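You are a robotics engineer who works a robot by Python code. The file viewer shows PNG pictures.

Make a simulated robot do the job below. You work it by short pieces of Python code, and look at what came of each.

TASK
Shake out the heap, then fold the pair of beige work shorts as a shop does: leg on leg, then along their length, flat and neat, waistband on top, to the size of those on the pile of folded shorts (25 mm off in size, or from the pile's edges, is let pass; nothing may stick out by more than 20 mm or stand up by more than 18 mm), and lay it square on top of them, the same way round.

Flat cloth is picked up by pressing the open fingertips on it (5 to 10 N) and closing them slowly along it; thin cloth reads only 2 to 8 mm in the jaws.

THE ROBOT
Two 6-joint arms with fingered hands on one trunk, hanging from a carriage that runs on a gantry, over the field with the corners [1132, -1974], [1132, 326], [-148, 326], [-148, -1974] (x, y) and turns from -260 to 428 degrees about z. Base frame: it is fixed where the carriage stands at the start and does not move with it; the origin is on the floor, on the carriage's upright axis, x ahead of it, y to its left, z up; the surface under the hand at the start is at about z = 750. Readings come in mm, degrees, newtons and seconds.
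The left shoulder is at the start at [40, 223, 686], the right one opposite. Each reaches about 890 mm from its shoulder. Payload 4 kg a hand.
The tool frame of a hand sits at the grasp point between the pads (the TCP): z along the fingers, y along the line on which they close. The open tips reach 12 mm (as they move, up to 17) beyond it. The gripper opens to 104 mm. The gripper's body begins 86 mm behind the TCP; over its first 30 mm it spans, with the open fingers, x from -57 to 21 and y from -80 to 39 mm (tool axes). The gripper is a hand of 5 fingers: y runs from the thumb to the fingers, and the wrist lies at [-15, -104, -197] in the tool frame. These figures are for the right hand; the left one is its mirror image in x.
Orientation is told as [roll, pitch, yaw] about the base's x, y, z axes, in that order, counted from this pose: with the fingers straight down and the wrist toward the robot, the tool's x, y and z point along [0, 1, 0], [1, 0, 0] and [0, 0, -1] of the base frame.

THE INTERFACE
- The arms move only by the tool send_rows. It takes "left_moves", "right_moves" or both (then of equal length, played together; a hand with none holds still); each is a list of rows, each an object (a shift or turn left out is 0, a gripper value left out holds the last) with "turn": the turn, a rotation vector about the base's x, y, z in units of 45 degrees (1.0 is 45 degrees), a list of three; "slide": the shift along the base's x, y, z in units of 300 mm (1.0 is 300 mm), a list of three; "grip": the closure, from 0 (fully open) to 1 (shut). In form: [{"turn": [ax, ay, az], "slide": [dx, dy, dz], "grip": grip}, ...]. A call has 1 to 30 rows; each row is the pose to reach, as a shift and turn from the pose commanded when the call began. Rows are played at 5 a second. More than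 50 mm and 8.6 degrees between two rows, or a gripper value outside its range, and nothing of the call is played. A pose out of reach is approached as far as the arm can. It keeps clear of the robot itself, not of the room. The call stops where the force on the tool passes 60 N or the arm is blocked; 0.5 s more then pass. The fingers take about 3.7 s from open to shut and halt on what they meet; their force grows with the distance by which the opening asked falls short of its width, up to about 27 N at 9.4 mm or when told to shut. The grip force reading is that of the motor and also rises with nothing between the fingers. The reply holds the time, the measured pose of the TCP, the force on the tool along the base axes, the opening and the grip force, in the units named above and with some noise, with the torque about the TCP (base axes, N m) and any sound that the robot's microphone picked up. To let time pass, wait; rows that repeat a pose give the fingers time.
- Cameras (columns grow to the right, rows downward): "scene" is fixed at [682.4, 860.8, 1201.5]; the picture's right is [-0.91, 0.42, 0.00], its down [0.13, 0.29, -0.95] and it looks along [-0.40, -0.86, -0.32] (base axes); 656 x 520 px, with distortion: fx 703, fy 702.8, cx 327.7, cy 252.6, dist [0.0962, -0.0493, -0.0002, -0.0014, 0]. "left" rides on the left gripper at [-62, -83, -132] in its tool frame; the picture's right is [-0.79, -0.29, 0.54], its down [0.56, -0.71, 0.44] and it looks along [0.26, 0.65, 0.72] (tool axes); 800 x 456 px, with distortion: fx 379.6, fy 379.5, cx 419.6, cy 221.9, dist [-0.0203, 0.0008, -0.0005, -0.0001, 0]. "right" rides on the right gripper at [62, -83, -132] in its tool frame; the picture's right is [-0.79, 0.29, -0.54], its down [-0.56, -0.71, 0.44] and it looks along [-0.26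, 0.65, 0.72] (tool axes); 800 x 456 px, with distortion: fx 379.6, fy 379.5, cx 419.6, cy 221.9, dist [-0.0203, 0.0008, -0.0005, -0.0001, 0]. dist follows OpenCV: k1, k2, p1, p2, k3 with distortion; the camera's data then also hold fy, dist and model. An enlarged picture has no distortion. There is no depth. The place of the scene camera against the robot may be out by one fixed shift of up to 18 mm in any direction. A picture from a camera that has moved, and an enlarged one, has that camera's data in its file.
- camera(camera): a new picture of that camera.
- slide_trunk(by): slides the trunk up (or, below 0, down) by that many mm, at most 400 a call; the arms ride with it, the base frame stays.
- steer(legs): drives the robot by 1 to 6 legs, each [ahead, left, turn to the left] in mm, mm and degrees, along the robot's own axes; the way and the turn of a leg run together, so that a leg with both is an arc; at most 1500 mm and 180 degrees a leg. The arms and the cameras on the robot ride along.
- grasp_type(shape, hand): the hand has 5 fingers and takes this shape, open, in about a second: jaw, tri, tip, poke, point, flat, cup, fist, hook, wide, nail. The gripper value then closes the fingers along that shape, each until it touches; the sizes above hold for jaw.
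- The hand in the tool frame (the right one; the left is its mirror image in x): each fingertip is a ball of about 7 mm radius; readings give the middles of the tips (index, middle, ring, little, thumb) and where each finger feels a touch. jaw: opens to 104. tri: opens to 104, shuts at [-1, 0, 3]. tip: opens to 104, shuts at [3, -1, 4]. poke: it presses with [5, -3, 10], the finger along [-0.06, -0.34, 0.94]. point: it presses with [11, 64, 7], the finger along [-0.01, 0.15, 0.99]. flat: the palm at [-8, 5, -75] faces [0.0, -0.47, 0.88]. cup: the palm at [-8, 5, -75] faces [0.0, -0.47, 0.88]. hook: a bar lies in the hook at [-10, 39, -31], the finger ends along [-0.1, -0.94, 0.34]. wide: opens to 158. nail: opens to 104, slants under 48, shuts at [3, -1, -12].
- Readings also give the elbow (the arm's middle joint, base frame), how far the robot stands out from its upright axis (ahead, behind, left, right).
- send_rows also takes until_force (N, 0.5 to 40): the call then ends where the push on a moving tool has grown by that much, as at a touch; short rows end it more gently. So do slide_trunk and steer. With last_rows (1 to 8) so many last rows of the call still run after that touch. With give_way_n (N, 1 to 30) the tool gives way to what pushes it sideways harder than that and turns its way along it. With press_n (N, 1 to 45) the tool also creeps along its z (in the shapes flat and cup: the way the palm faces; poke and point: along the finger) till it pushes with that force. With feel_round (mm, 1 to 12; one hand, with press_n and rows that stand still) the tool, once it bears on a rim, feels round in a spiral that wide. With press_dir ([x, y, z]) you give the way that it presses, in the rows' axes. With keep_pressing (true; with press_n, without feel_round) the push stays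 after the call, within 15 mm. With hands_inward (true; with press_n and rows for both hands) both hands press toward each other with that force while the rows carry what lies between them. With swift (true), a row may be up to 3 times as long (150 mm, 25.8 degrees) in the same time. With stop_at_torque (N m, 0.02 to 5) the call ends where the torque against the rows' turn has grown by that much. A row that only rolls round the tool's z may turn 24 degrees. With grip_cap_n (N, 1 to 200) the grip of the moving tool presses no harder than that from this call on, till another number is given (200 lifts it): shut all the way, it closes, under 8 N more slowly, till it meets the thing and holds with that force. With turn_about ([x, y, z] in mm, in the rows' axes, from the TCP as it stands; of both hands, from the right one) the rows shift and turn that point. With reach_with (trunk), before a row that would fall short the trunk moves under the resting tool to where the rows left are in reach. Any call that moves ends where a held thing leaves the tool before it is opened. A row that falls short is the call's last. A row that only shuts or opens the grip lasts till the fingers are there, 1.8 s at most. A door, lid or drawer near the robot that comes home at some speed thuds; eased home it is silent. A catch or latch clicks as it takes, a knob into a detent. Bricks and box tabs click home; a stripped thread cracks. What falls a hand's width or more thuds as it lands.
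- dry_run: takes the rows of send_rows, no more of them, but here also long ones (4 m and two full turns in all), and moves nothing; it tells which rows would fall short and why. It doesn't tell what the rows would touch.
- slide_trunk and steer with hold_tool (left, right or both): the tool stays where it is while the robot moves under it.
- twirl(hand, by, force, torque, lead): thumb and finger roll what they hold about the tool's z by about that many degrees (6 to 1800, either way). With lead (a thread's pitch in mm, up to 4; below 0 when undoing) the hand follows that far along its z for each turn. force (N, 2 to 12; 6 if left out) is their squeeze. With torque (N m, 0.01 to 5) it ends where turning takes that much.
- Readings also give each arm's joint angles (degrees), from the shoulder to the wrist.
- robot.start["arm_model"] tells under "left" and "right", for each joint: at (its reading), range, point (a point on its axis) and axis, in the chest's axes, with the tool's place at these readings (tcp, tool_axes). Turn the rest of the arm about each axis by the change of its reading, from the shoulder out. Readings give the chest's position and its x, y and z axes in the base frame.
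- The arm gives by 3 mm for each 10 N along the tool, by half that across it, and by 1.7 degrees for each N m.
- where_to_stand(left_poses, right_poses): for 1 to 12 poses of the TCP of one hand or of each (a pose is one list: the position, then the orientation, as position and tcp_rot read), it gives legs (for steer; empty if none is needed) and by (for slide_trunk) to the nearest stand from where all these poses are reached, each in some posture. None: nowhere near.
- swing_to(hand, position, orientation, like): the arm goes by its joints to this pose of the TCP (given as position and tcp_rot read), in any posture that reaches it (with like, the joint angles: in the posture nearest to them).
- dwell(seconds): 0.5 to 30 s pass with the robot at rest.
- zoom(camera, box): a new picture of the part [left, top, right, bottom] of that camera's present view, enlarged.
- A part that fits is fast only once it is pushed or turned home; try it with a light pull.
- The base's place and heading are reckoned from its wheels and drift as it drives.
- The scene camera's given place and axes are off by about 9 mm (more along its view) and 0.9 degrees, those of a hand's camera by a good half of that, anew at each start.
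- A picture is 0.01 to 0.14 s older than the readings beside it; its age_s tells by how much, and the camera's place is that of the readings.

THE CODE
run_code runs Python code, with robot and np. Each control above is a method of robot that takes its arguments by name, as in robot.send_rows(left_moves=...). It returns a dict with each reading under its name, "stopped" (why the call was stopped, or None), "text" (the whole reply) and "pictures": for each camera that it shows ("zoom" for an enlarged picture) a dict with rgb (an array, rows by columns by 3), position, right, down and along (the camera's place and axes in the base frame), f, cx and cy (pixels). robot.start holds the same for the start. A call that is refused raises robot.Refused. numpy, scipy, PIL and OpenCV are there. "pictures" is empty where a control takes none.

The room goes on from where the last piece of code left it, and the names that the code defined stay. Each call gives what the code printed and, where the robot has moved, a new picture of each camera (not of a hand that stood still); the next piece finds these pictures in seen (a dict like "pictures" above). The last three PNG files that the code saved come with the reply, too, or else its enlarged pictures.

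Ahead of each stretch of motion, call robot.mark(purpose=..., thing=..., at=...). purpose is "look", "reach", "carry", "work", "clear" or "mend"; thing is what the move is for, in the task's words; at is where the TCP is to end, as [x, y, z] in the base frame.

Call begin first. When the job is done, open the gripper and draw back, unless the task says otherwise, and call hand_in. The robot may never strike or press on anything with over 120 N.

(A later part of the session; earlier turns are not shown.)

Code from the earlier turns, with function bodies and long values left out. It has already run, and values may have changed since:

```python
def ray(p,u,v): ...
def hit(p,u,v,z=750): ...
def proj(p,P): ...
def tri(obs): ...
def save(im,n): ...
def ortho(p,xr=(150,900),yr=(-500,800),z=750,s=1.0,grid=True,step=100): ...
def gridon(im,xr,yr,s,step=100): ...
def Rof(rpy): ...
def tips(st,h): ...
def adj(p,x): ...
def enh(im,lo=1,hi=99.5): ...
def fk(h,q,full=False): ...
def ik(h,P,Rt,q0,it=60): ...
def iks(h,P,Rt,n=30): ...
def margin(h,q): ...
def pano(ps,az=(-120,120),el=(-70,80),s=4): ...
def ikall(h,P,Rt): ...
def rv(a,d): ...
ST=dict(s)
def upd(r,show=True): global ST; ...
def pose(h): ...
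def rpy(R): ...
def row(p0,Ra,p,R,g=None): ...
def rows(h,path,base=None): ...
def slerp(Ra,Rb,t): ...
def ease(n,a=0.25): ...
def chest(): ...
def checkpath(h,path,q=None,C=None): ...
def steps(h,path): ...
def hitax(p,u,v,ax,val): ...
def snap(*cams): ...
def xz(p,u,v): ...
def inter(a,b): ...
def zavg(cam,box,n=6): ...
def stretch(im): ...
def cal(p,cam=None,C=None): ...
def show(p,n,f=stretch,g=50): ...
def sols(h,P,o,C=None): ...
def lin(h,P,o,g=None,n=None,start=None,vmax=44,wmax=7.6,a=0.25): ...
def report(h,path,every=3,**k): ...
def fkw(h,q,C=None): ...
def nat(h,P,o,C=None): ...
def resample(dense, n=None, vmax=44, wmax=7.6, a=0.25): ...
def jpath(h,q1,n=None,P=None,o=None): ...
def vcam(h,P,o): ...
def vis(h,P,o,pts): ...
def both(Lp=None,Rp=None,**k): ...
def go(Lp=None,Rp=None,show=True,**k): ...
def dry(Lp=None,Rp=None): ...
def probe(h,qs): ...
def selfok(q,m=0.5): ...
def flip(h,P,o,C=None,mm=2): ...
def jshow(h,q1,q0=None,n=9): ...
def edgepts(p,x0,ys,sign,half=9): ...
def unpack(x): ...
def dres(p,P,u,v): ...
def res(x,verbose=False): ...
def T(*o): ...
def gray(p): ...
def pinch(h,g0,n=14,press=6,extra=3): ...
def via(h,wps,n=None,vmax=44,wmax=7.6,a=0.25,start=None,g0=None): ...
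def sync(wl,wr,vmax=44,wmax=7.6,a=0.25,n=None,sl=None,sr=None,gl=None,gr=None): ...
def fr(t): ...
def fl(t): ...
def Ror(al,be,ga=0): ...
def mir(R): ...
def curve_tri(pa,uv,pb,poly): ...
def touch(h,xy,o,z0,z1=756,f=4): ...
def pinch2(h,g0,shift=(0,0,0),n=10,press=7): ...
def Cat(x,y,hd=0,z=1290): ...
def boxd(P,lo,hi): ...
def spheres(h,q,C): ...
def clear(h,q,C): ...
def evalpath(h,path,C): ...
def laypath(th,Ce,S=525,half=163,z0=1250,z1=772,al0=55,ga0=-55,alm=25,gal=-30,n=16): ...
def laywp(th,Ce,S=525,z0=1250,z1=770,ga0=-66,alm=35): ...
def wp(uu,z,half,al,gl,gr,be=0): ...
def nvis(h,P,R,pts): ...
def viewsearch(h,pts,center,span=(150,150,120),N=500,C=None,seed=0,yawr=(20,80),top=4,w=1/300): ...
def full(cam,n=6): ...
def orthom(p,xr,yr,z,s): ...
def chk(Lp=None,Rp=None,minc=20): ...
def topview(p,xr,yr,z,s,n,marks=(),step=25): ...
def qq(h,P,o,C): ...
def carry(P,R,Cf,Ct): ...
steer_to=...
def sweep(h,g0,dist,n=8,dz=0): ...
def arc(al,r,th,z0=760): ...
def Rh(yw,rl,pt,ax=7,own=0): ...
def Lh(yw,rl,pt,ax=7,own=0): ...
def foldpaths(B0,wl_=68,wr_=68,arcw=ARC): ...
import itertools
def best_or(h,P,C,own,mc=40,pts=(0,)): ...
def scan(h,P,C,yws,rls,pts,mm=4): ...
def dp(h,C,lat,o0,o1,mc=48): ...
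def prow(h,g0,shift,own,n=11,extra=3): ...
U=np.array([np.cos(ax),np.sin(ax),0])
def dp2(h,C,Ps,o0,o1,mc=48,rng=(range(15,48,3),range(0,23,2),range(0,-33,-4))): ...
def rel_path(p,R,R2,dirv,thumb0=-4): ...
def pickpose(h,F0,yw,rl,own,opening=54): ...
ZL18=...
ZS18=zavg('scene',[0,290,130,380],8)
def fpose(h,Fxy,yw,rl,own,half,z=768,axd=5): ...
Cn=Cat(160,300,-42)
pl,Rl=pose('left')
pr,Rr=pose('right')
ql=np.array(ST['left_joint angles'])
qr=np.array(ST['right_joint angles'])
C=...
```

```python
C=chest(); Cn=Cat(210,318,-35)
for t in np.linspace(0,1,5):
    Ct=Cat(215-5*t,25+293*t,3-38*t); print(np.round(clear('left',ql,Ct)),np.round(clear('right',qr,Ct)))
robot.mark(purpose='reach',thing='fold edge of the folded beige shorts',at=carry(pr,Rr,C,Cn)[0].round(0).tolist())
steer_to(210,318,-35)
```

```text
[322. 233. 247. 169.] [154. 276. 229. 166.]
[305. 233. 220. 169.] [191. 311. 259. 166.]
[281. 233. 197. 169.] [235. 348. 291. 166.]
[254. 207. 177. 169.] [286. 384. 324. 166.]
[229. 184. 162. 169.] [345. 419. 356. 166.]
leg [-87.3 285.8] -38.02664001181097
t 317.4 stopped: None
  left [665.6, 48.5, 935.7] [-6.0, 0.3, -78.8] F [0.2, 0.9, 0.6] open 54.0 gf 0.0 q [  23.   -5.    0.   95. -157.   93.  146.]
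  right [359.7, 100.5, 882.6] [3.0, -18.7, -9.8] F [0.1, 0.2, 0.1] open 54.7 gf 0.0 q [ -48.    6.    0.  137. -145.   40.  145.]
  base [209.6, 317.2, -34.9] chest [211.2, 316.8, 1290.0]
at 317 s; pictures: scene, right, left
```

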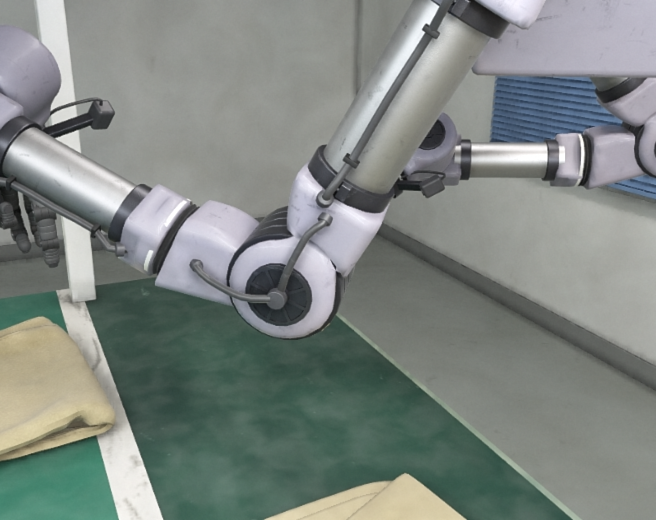

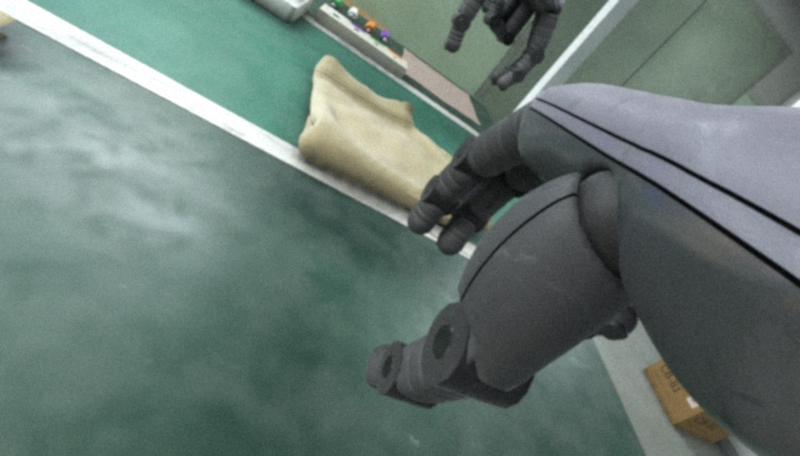

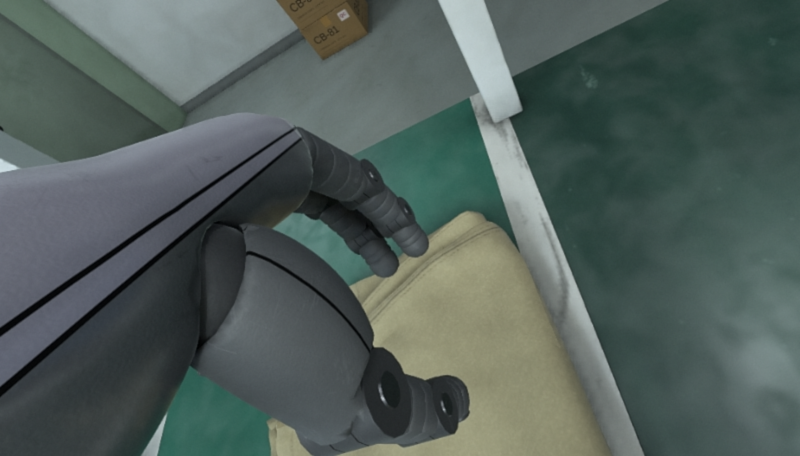

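```python
PL19=full('left'); ZL19=zavg('left',[340,170,580,330],8)
print([hit(cal(PL19),u,v,751).round(0).tolist() for u,v in[(497,123),(522,113),(640,456),(560,267),(494,170)]])
print(T((ZS18,215,165),(PL19,470,212)),T((ZS18,283,204),(PL19,497,224)))
topview(ZL19,(620,800),(-130,-10),790,4,'a.png',step=10)
```

```text
[[616.0, -234.0, 751.0], [586.0, -232.0, 751.0], [604.0, 108.0, 751.0], [608.0, -35.0, 751.0], [636.0, -168.0, 751.0]]
([667.0, -96.0, 794.0], [2.5, 2.5]) ([650.0, -78.0, 786.0], [4.9, 4.9])
at 317 s; pictures: a.png
```

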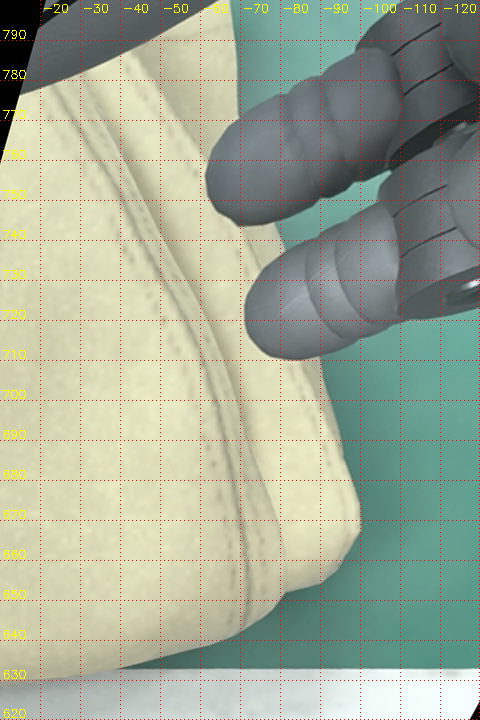

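```python
PRs,RRs=fpose('right',(716,-67),-5,0,-2,50,806,8); PLs,RLs=fpose('left',(685,138),60,6,-2,35,812,8)
print(PRs,PLs)
wl=[((655,130,900),Lh(70,6,0,ax=8),0.47),(PLs+[0,0,35],RLs,0.47),(PLs,RLs,0.47)]
wr=[((520,0,875),Rh(-10,4,-10,ax=8),0.3),(PRs+[-25,3,35],RRs,0.18),(PRs,RRs,0.18)]
Lp,Rp=sync(wl,wr,vmax=38,wmax=6,gl=0.47,gr=0.47)
if chk(Lp,Rp):
    robot.mark(purpose='reach',thing='fold edge of the folded beige shorts',at=PRs.round(0).tolist())
    go(Lp,Rp); print(tips(ST,'left').round(0),tips(ST,'right').round(0))
```

```text
[666.1 -69.6 806. ] [663.5 165.6 812. ]
left 13 rows; max err 0.0, min margin 5 end q [  -2.    7.    0.  105. -157.   66.  165.]
   clearance post/beam/shelf/bench [236. 183. 162.  89.]
right 13 rows; max err 0.0, min margin 6 end q [  24.   -3.    0.   68. -158.   62.  138.]
   clearance post/beam/shelf/bench [ 49. 328. 354.  85.]
every row is in reach
t 320.5 stopped: None
  left [663.3, 166.0, 811.6] [-6.0, -1.9, -51.9] F [-0.1, 1.0, 0.5] open 54.0 gf 0.0 q [  -2.    7.    0.  105. -157.   66.  165.]
  right [666.2, -68.9, 806.5] [0.2, -2.0, 3.1] F [0.2, 0.2, 0.4] open 85.3 gf 0.1 q [  24.   -4.    0.   68. -158.   62.  138.]
  base [208.4, 314.3, -35.1] chest [211.2, 317.2, 1290.0]
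  > left joints allow a turn about the tool's z of: [110.0, 0.0]
  > right joints allow a turn about the tool's z of: [0.0, -60.0]
[[677. 133. 809.]
 [692. 145. 808.]
 [683. 193. 864.]
 [693. 205. 868.]
 [642. 193. 807.]] [[ 716.  -56.  805.]
 [ 717.  -76.  804.]
 [ 659.  -96.  861.]
 [ 657. -112.  868.]
 [ 615.  -72.  802.]]
at 320 s; pictures: scene, right, left
```

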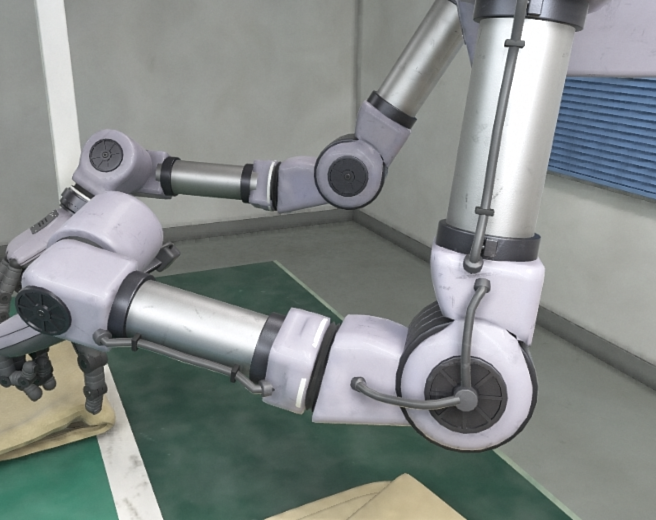

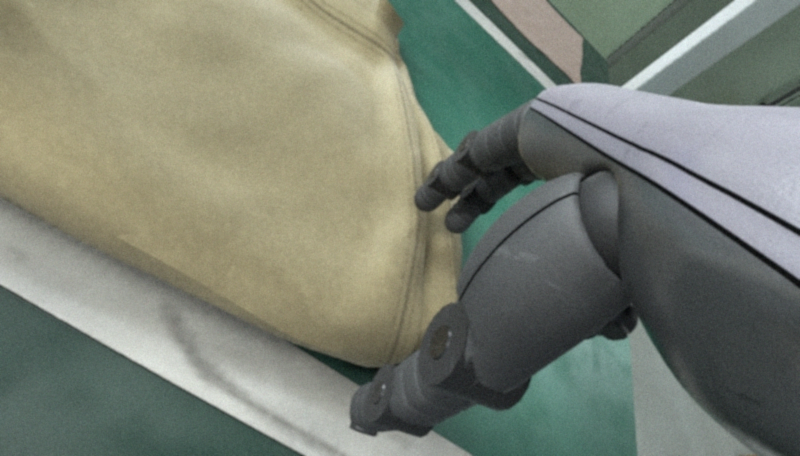

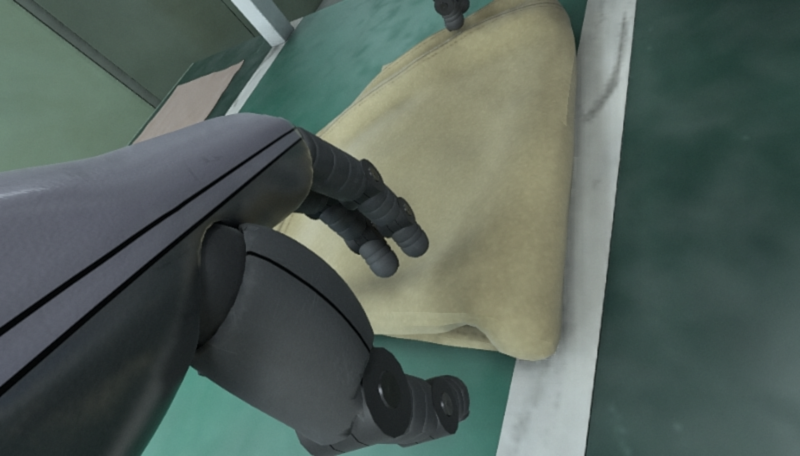

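```python
RRs=Rh(-5,4,0,ax=8,own=-2)
Lp=[(np.array([*PLs[:2],z]),RLs) for z in(803,792,783)]; Rp=[(np.array([*PRs[:2],z]),RRs) for z in(799,790,782)]
if chk(Lp,Rp):
    robot.mark(purpose='work',thing='waist part of the folded beige shorts',at=[666,-69,770])
    go(Lp,Rp,show=False)
    touch('left',PLs[:2],RLs,779,z1=762,f=2.5); touch('right',PRs[:2],RRs,778,z1=760,f=2.5)
    print(tips(ST,'left').round(0),tips(ST,'right').round(0))
    show(zavg('right',[300,100,560,400]),'a.png')
```

```text
left 3 rows; max err 0.0, min margin 7 end q [  -3.    7.    0.  100. -156.   61.  163.]
   clearance post/beam/shelf/bench [363. 183. 162.  60.]
right 3 rows; max err 0.0, min margin 11 end q [  26.   -2.    0.   60. -152.   59.  135.]
   clearance post/beam/shelf/bench [ 39. 373. 354.  60.]
every row is in reach
t 323.1 stopped: stopped in row 4 (left hand): the force on the tool changed by as much as was asked; the commanded pose now lies on the row's line, as far along as the tool got
  left [664.0, 164.6, 770.2] [-5.8, -2.2, -52.2] F [-0.3, 1.2, 2.3] open 54.9 gf 0.0 q [  -3.    6.    0.   97. -156.   59.  161.]
  right [666.3, -70.1, 781.9] [3.6, -2.2, 3.0] F [0.1, 0.0, 0.4] open 85.3 gf 0.2 q [  26.   -2.    0.   61. -153.   58.  135.]
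  base [208.4, 314.2, -35.1] chest [211.3, 317.2, 1290.0]
  > left joints allow a turn about the tool's z of: [130.0, 0.0]
  > stopped in row 4 (left hand): the force on the tool changed by as much as was asked; the commanded pose now lies on the row's line, as far along as the tool got
t 324.9 stopped: stopped in row 5 (right hand): the force on the tool changed by as much as was asked; the commanded pose now lies on the row's line, as far along as the tool got
  left [664.3, 164.5, 770.9] [-5.8, -2.2, -52.2] F [-0.2, 0.9, 1.8] open 54.9 gf 0.1 q [  -3.    6.    0.   98. -156.   59.  161.]
  right [666.7, -70.0, 768.0] [4.0, -2.3, 2.9] F [0.6, 0.3, 2.0] open 84.9 gf 0.0 q [  26.   -2.    0.   57. -151.   56.  133.]
  base [208.5, 314.2, -35.1] chest [211.4, 317.2, 1290.0]
  > right joints allow a turn about the tool's z of: [10.0, -40.0]
  > stopped in row 5 (right hand): the force on the tool changed by as much as was asked; the commanded pose now lies on the row's line, as far along as the tool got
[[679. 132. 769.]
 [693. 143. 767.]
 [684. 191. 823.]
 [694. 203. 828.]
 [643. 192. 766.]] [[ 716.  -57.  767.]
 [ 717.  -77.  765.]
 [ 659. -100.  821.]
 [ 657. -117.  827.]
 [ 615.  -72.  763.]]
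at 326 s; pictures: scene, right, left, a.png
```

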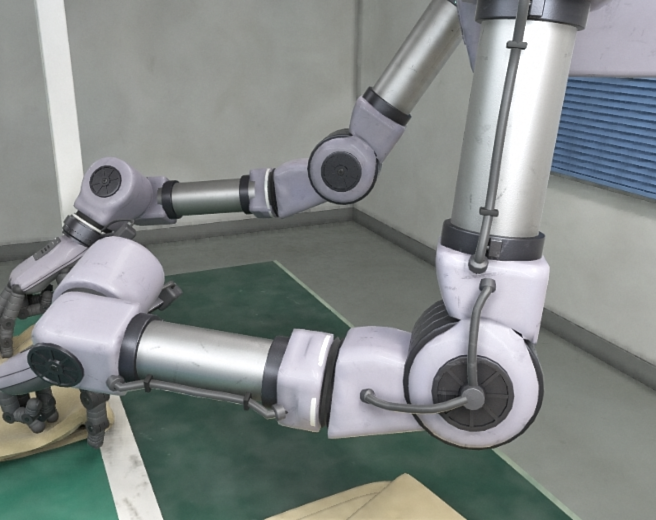

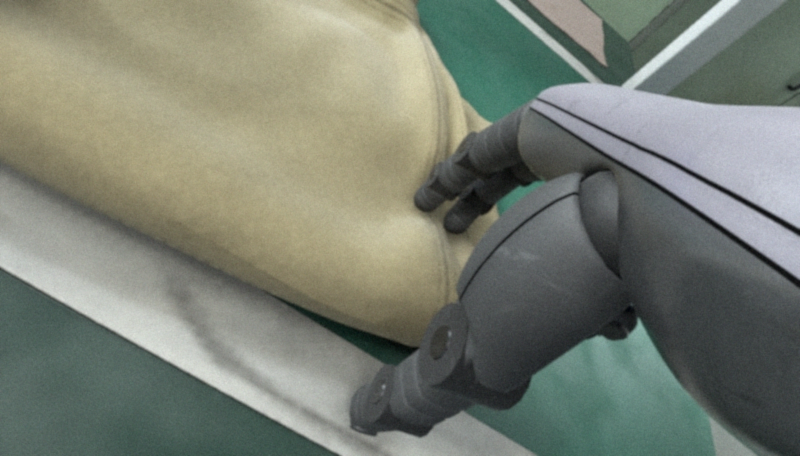

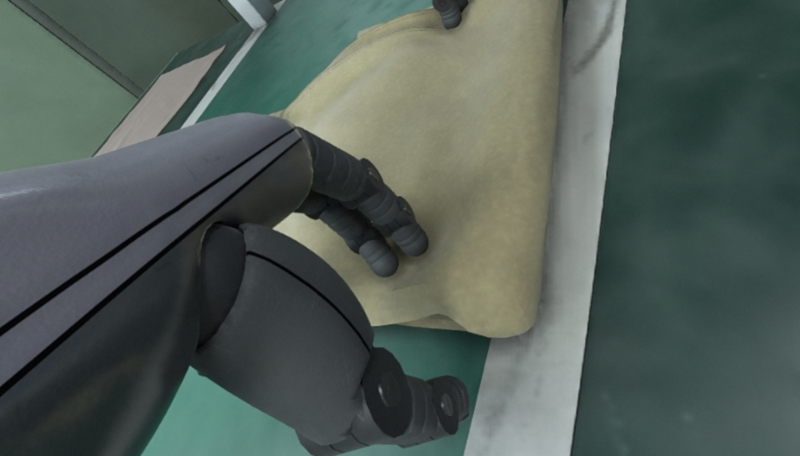

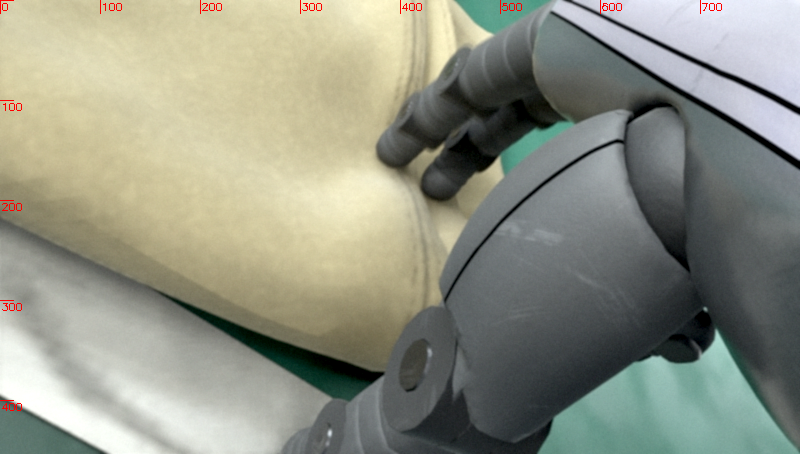

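```python
PL20=full('left')
topview(PL20,(560,940),(-130,230),765,1.7,'a.png',step=20)
pl,Rl=pose('left');pr,Rr=pose('right')
ts=(0.1,0.28,0.5,0.72,0.9,1)
Lp=[(pl-U*20*t-[0,0,0.5],Rl) for t in ts]; Rp=[(pr-U*20*t-[0,0,0.3],Rr) for t in ts]
robot.mark(purpose='work',thing='waist part of the folded beige shorts',at=Rp[-1][0].round(0).tolist())
go(Lp,Rp)
PL21=full('left'); topview(PL21,(560,940),(-130,230),765,1.7,'b.png',step=20)
```

```text
t 328.2 stopped: None
  left [645.2, 161.9, 770.6] [-5.7, -2.3, -52.1] F [1.7, 0.6, 2.0] open 55.5 gf 0.0 q [  -5.    4.    0.  100. -158.   59.  161.]
  right [647.5, -72.4, 767.5] [4.0, -2.3, 3.0] F [1.3, 0.5, 1.4] open 84.4 gf 0.0 q [  23.   -1.    0.   62. -150.   58.  134.]
  base [208.5, 314.2, -35.1] chest [211.7, 317.2, 1290.0]
  > left joints allow a turn about the tool's z of: [130.0, 0.0]
  > right joints allow a turn about the tool's z of: [10.0, -50.0]
at 329 s; pictures: scene, right, left, a.png, b.png
```

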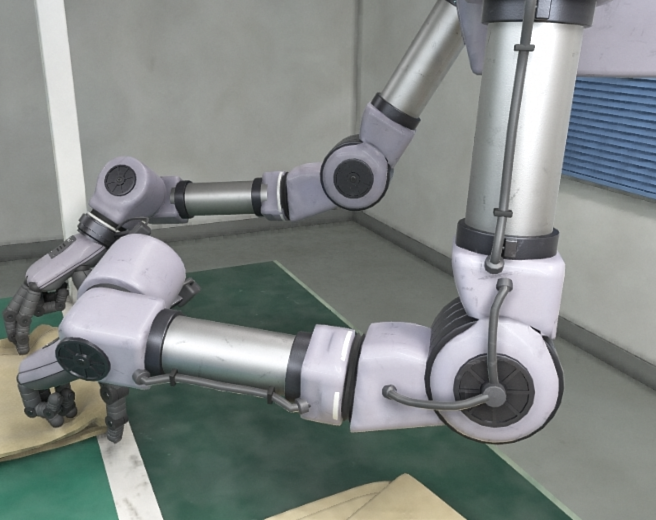

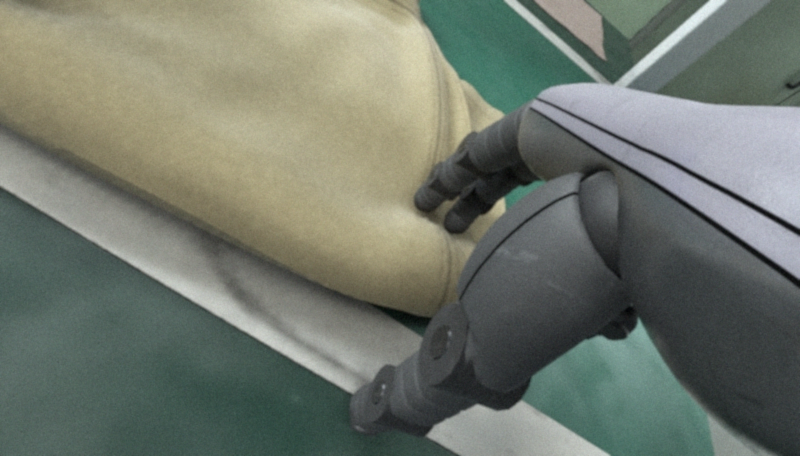

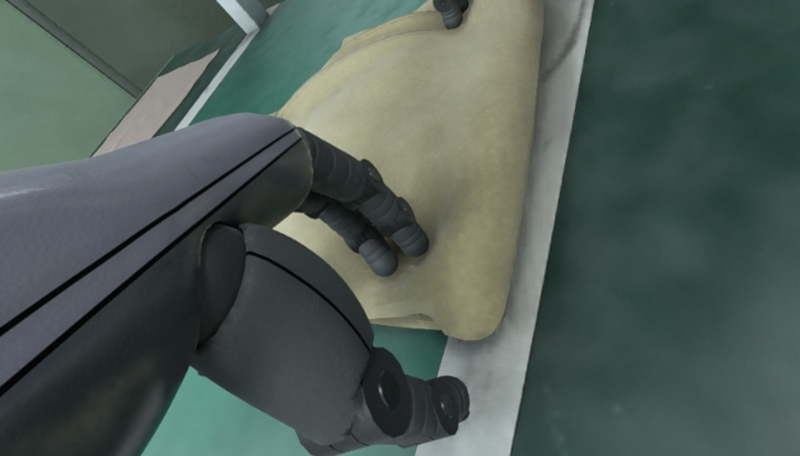

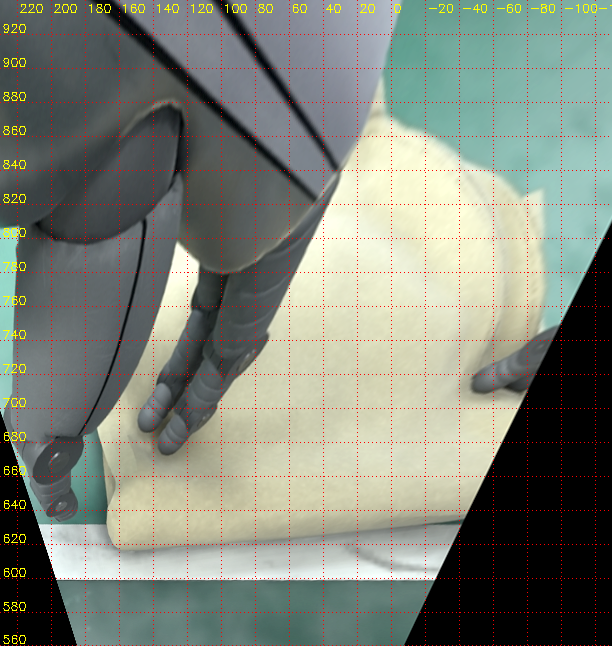

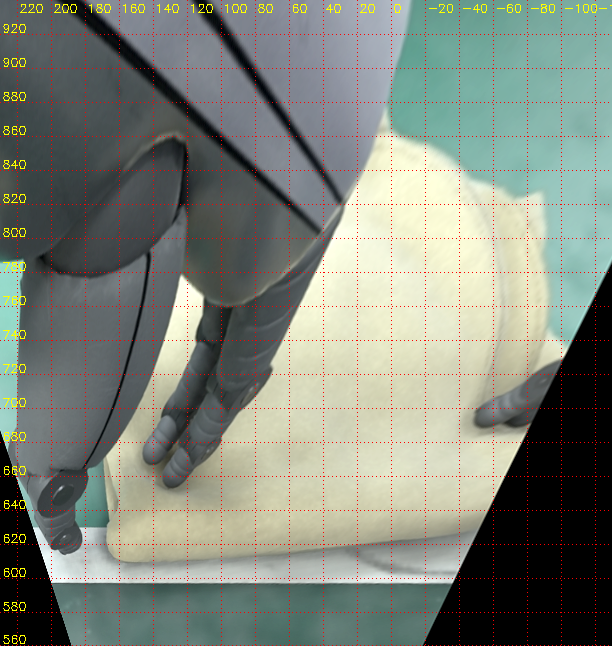

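```python
pl,Rl=pose('left');pr,Rr=pose('right')
Lp=[(pl-U*16*t-[0,0,0.3],Rl) for t in ts]; Rp=[(pr-U*20*t-[0,0,0.3],Rr) for t in ts]
robot.mark(purpose='work',thing='waist part of the folded beige shorts',at=Rp[-1][0].round(0).tolist())
go(Lp,Rp); print(tips(ST,'left').round(0),tips(ST,'right').round(0))
PL22=full('left'); PR22=full('right'); topview(PL22,(560,940),(-130,230),765,1.7,'a.png',step=20); topview(PR22,(560,940),(-130,230),765,1.7,'b.png',step=20)
```

```text
t 330.7 stopped: None
  left [629.8, 159.7, 770.6] [-5.7, -2.3, -52.1] F [2.2, 1.0, 2.7] open 54.9 gf 0.1 q [  -7.    2.    0.  102. -160.   59.  161.]
  right [627.4, -75.4, 767.6] [4.0, -2.3, 3.0] F [1.7, 0.3, 1.8] open 85.3 gf 0.1 q [  20.    1.    0.   66. -149.   59.  134.]
  base [208.5, 314.2, -35.1] chest [211.7, 317.2, 1290.0]
  > left joints allow a turn about the tool's z of: [130.0, 0.0]
  > right joints allow a turn about the tool's z of: [10.0, -60.0]
[[644. 126. 768.]
 [658. 138. 766.]
 [649. 186. 823.]
 [659. 199. 827.]
 [608. 187. 766.]] [[ 675.  -63.  767.]
 [ 680.  -82.  764.]
 [ 620. -106.  820.]
 [ 618. -123.  827.]
 [ 576.  -78.  763.]]
at 331 s; pictures: scene, right, left, a.png, b.png
```

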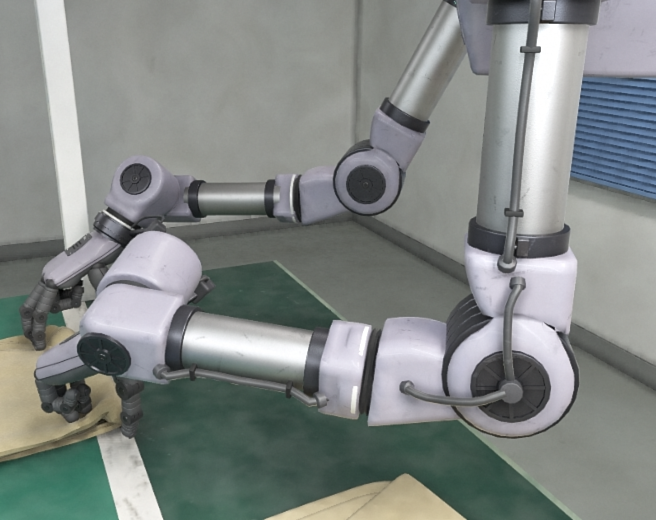

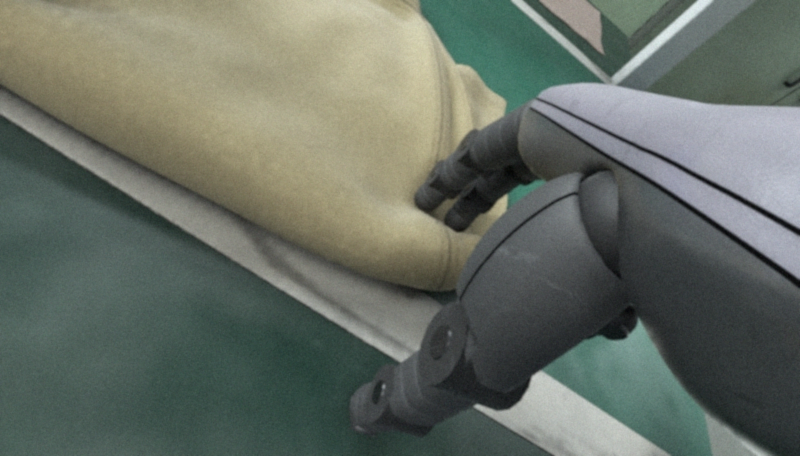

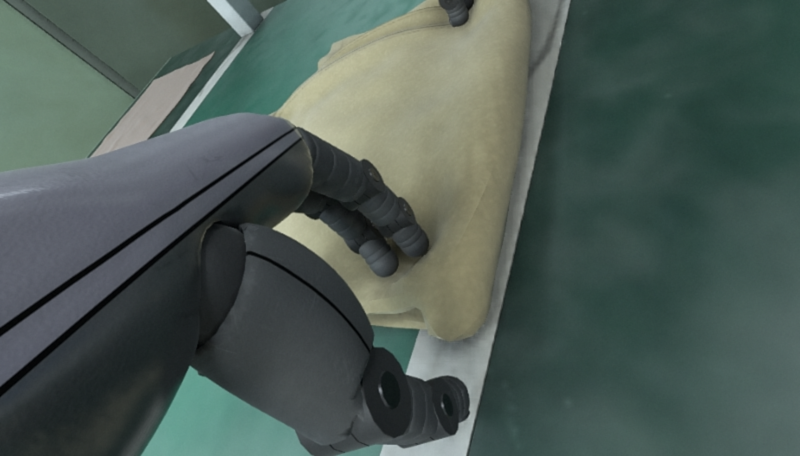

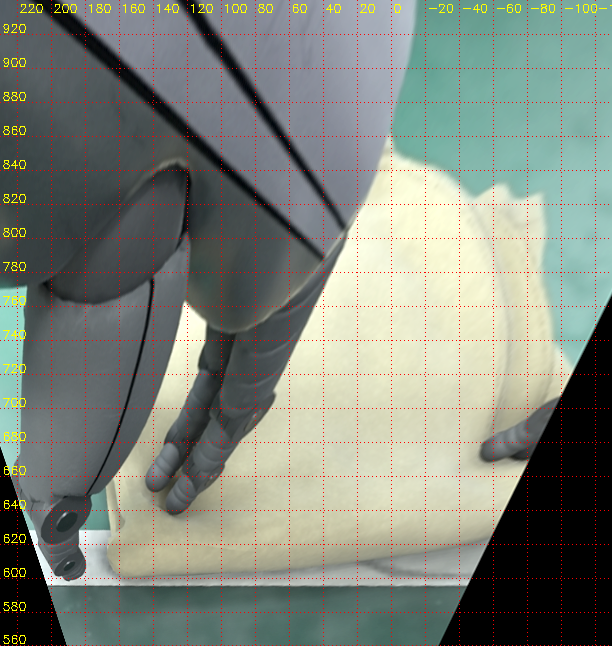

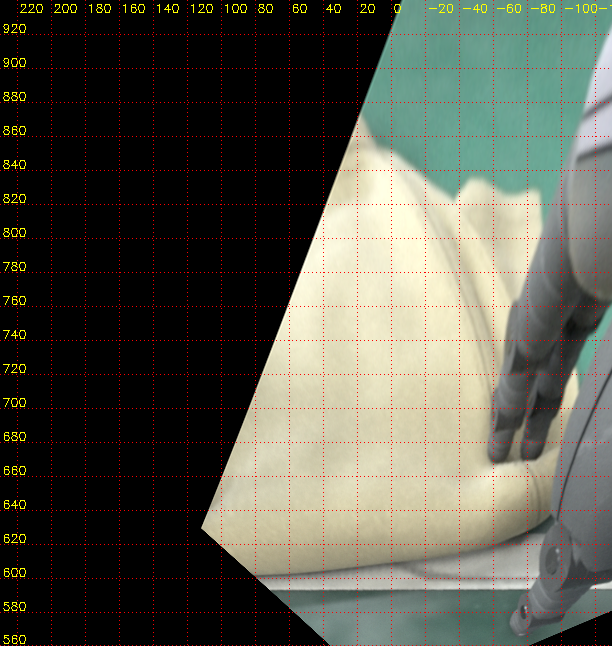

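```python
pl,Rl=pose('left')
PLc,RLc=fpose('left',(634,124),60,6,-7,35,770,8); print(PLc,qq('left',PLc,RLc,chest()),qq('left',PLc+RLc[:,1]*[20,20,0],Lh(60,6,0,ax=8,own=-18),chest()))
Lp=via('left',[(pl+[0,0,26],Rl),(PLc+[0,0,30],RLc),(PLc+[0,0,10],RLc)],vmax=16)
if chk(Lp,None):
    robot.mark(purpose='reach',thing='fold edge of the folded beige shorts',at=PLc.round(0).tolist())
    go(Lp,None,show=False); touch('left',PLc[:2],RLc,776,z1=758,f=3.5)
    print(tips(ST,'left').round(0)); show(zavg('left',[320,180,620,456]),'a.png')
```

```text
[612.5 151.6 770. ] ([-11, 0, 103, -159, 52, 158], 347) ([-13, 0, 98, -147, 36, 146], 343)
left 6 rows; max err 0.0, min margin 3 end q [ -11.    0.    0.  105. -159.   54.  159.]
   clearance post/beam/shelf/bench [347. 183. 162.  54.]
every row is in reach
t 334.3 stopped: stopped in row 5 (left hand): the force on the tool changed by as much as was asked; the commanded pose now lies on the row's line, as far along as the tool got
  left [613.2, 150.8, 768.7] [-5.9, -7.0, -52.2] F [0.1, -0.4, 2.7] open 55.7 gf 0.0 q [ -11.    0.    0.  103. -159.   52.  158.]
  right [626.6, -75.2, 767.9] [4.0, -2.5, 2.9] F [0.9, 0.0, 1.3] open 84.7 gf 0.0 q [  20.    1.    0.   67. -149.   59.  134.]
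  base [208.5, 314.2, -35.1] chest [211.5, 317.0, 1289.9]
  > left joints allow a turn about the tool's z of: [130.0, 0.0]
  > stopped in row 5 (left hand): the force on the tool changed by as much as was asked; the commanded pose now lies on the row's line, as far along as the tool got
[[628. 116. 770.]
 [642. 129. 767.]
 [630. 181. 820.]
 [640. 193. 824.]
 [591. 178. 761.]]
at 334 s; pictures: scene, left, a.png
```

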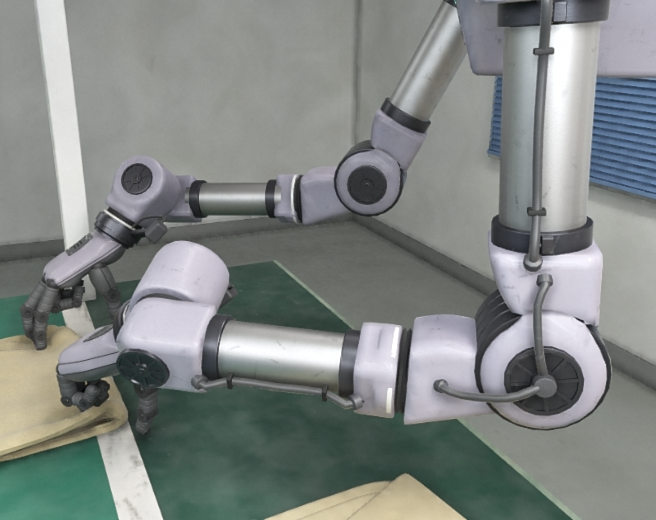

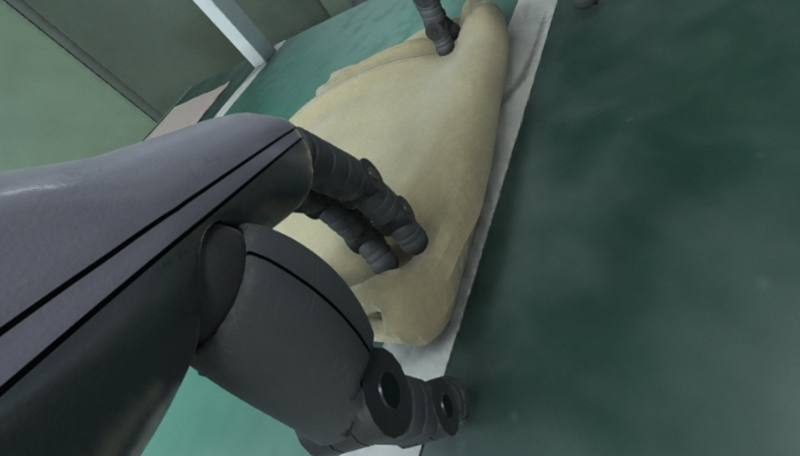

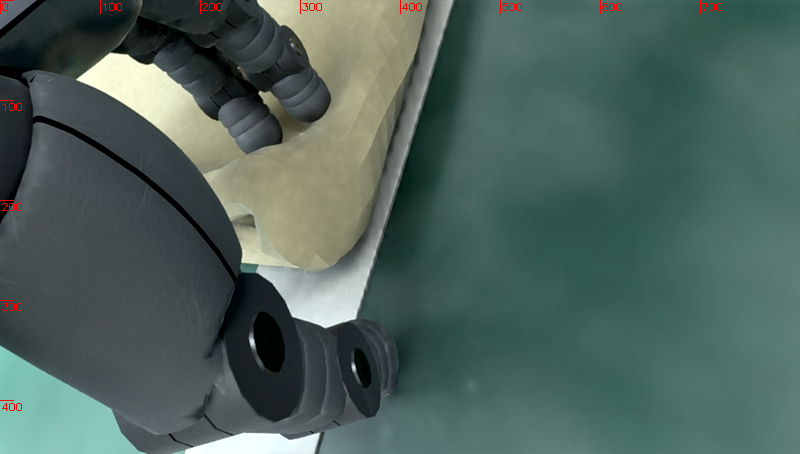

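```python
def scoop(h,g0,n,own0,Hfun,yw,rl,dz=8.5,gstop=0.86,back=3):
    p,R=pose(h); yf=lambda g:7+(1-min(g,gstop))*52
    Fw=p+R[:,1]*yf(g0)+R[:,2]*4; out=[]
    for i,t in enumerate(np.linspace(0,1,n+1)[1:]):
        g=g0+(1-g0)*t; d=2*yf(g)+1
        own=-np.degrees(np.arcsin(min(dz/d,np.sin(np.radians(18))))); own=own0+(own-own0)*min(1,(i+1)/3)
        Rk=Hfun(yw,rl,0,ax=8,own=own); dd=Rk[:,1]*[1,1,0]
        out.append((Fw-dd*back*t-Rk[:,1]*yf(g)-Rk[:,2]*4,Rk,g))
    return out
Rp=scoop('right',0.18,16,-2.5,Rh,-5,4); Lp=scoop('left',0.47,11,-7,Lh,60,6,dz=9.5)
Lp=[(pose('left')[0],pose('left')[1],0.47)]*5+Lp; Lp+=[Lp[-1]]*3; Rp+=[Rp[-1]]*3
print([w[0].round(0).tolist() for w in Rp[::3]])
if chk(Lp,Rp):
    robot.mark(purpose='reach',thing='fold edge of the folded beige shorts',at=Rp[-1][0].round(0).tolist())
    go(Lp,Rp,press_n=6); print(tips(ST,'left').round(0),tips(ST,'right').round(0))
    show(zavg('scene',[0,280,200,460]),'a.png')
```

```text
[[629.0, -75.0, 767.0], [636.0, -75.0, 766.0], [644.0, -74.0, 766.0], [651.0, -74.0, 766.0], [658.0, -74.0, 766.0], [659.0, -74.0, 766.0], [659.0, -74.0, 766.0]]
left 19 rows; max err 0.0, min margin 5 end q [ -13.   -0.    0.   97. -147.   36.  146.]
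   clearance post/beam/shelf/bench [342. 183. 162.  48.]
right 19 rows; max err 0.0, min margin 16 end q [  19.   -0.    0.   59. -129.   44.  116.]
   clearance post/beam/shelf/bench [ 66. 411. 354.  45.]
every row is in reach
t 339.0 stopped: None
  left [624.2, 137.2, 766.1] [-5.9, -18.3, -51.9] F [-0.2, 0.8, 6.2] open 12.5 gf 27.0 q [ -13.   -0.    0.   97. -146.   35.  145.]
  right [660.4, -74.1, 769.4] [3.9, -16.8, 2.9] F [1.5, 1.7, 6.9] open 2.9 gf 27.0 q [  19.    0.    0.   59. -130.   44.  116.]
  base [208.5, 314.2, -35.1] chest [211.8, 317.1, 1290.0]
  > left joints allow a turn about the tool's z of: [150.0, -10.0]
  > right joints allow a turn about the tool's z of: [30.0, -60.0]
[[628. 121. 768.]
 [641. 132. 767.]
 [635. 176. 824.]
 [647. 189. 825.]
 [622. 141. 765.]] [[ 669.  -67.  768.]
 [ 669.  -83.  767.]
 [ 638. -107.  829.]
 [ 636. -123.  832.]
 [ 652.  -74.  764.]]
at 339 s; pictures: scene, right, left, a.png
```

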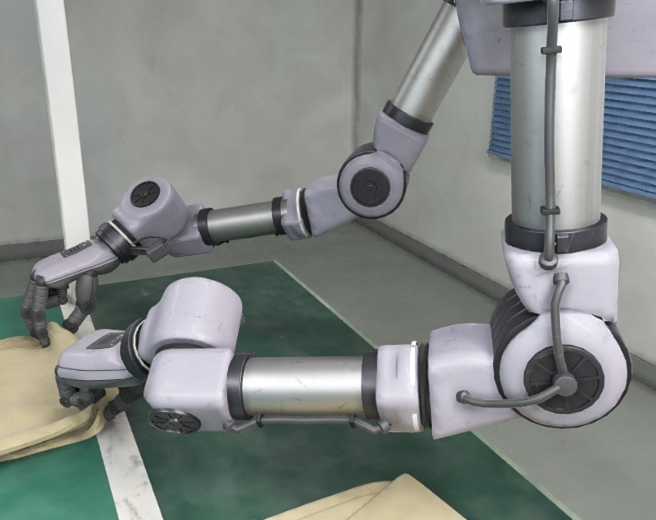

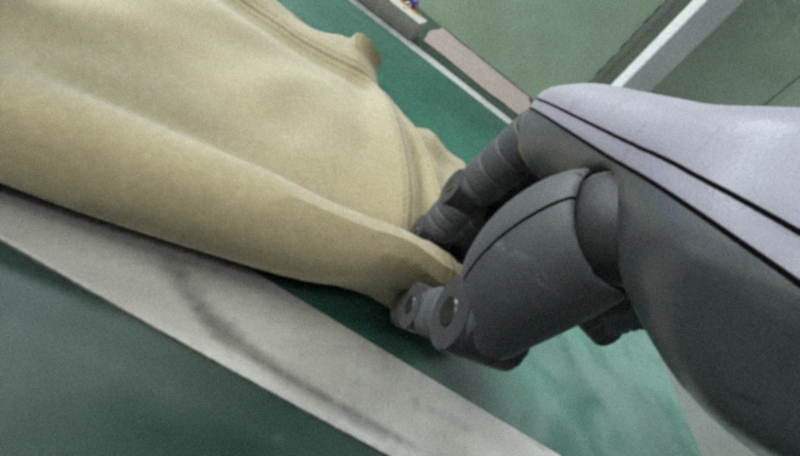

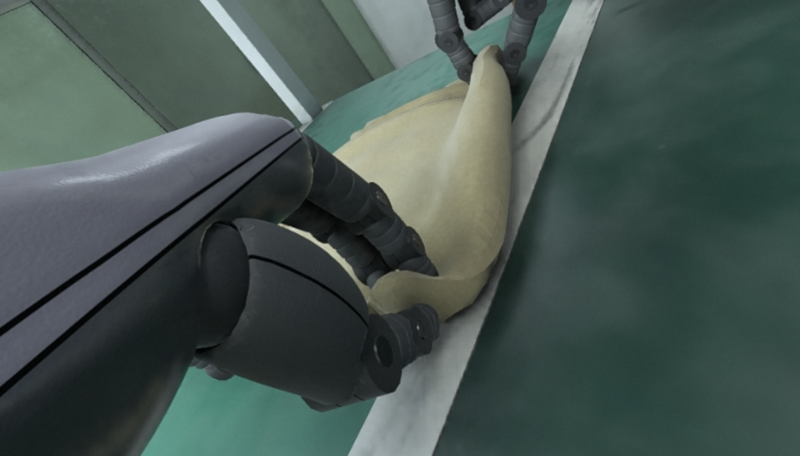

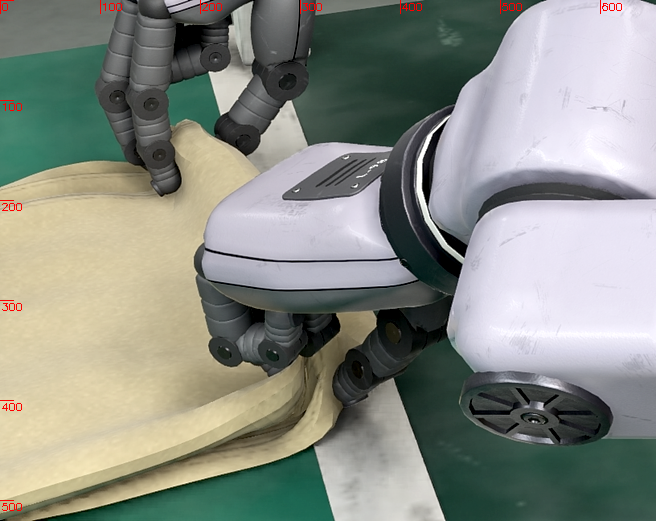

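```python
pl,Rl=pose('left');pr,Rr=pose('right'); PICK=(pl.copy(),Rl.copy(),pr.copy(),Rr.copy())
d=np.array([8,4,60.]); ts=(0.1,0.32,0.6,0.85,1)
Lp=[(pl+(d+[3,0,3])*t,Rl) for t in ts]; Rp=[(pr+(d-[3,0,3])*t,Rr) for t in ts]
if chk(Lp,Rp):
    robot.mark(purpose='carry',thing='folded beige shorts',at=Rp[-1][0].round(0).tolist())
    go(Lp,Rp); show(zavg('scene',[0,220,220,470]),'a.png'); show(zavg('left',[330,0,590,150]),'b.png')
```

```text
left 5 rows; max err 0.0, min margin 12 end q [ -12.    3.    0.  109. -152.   46.  156.]
   clearance post/beam/shelf/bench [344. 183. 162.  54.]
right 5 rows; max err 0.0, min margin 23 end q [  19.   -0.    0.   71. -138.   53.  128.]
   clearance post/beam/shelf/bench [ 71. 384. 354.  57.]
every row is in reach
t 340.6 stopped: None
  left [633.9, 141.3, 826.0] [-5.9, -18.1, -51.9] F [0.5, -0.5, -0.5] open 11.6 gf 26.5 q [ -12.    2.    0.  108. -152.   46.  156.]
  right [663.4, -69.4, 822.2] [3.9, -16.4, 2.8] F [0.4, 0.9, -0.7] open 0.8 gf 26.5 q [  18.   -0.    0.   71. -138.   52.  128.]
  base [208.4, 314.2, -35.1] chest [211.3, 317.2, 1290.0]
  > left joints allow a turn about the tool's z of: [130.0, -10.0]
  > right joints allow a turn about the tool's z of: [30.0, -80.0]
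at 341 s; pictures: scene, right, left, a.png, b.png
```

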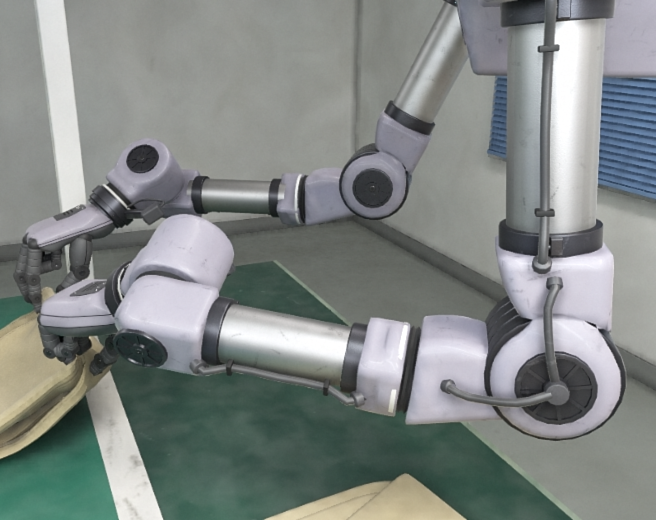

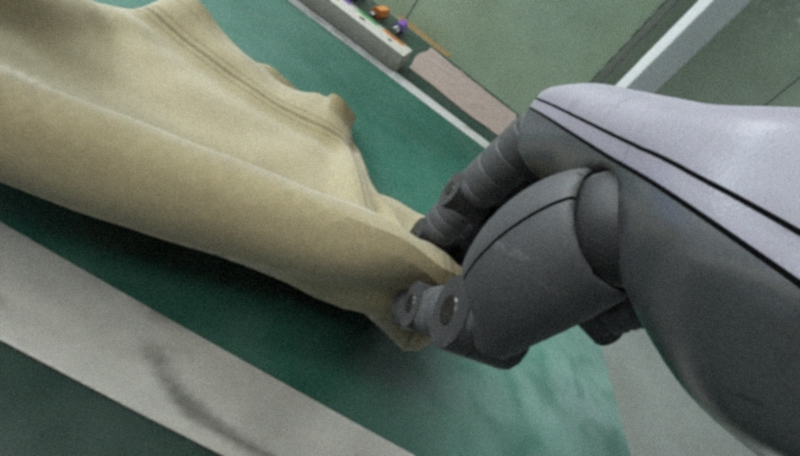

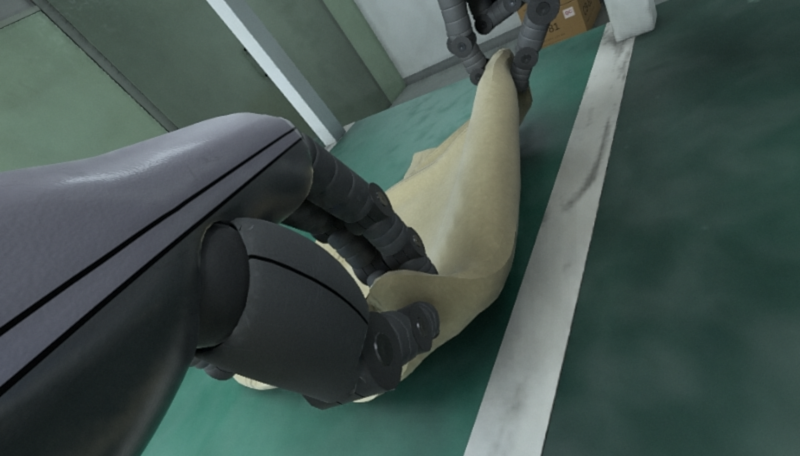

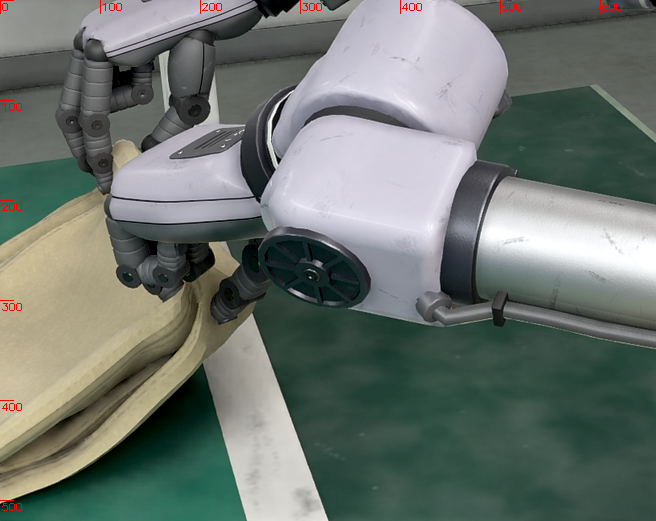

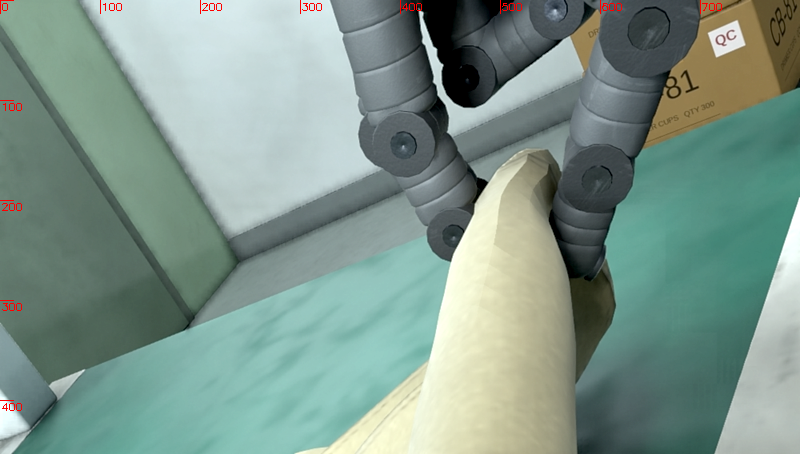

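```python
show(zavg('right',[320,190,520,370],10),'a.png',f=enh); print(ST['right_fingertips'],ST['left_fingertips'])
```

```text
[[5.8, 8.4, 5.7], [-10.5, 5.2, 3.7], [-27.3, -5.4, -66.4], [-43.1, -7.3, -70.2], [-0.1, -9.8, 2.5]] [[-6.6, 14.5, 3.6], [10.0, 13.7, 3.0], [26.3, -4.6, -65.9], [43.1, -6.9, -69.0], [-1.1, -5.0, -0.8]]
at 341 s; pictures: a.png
```

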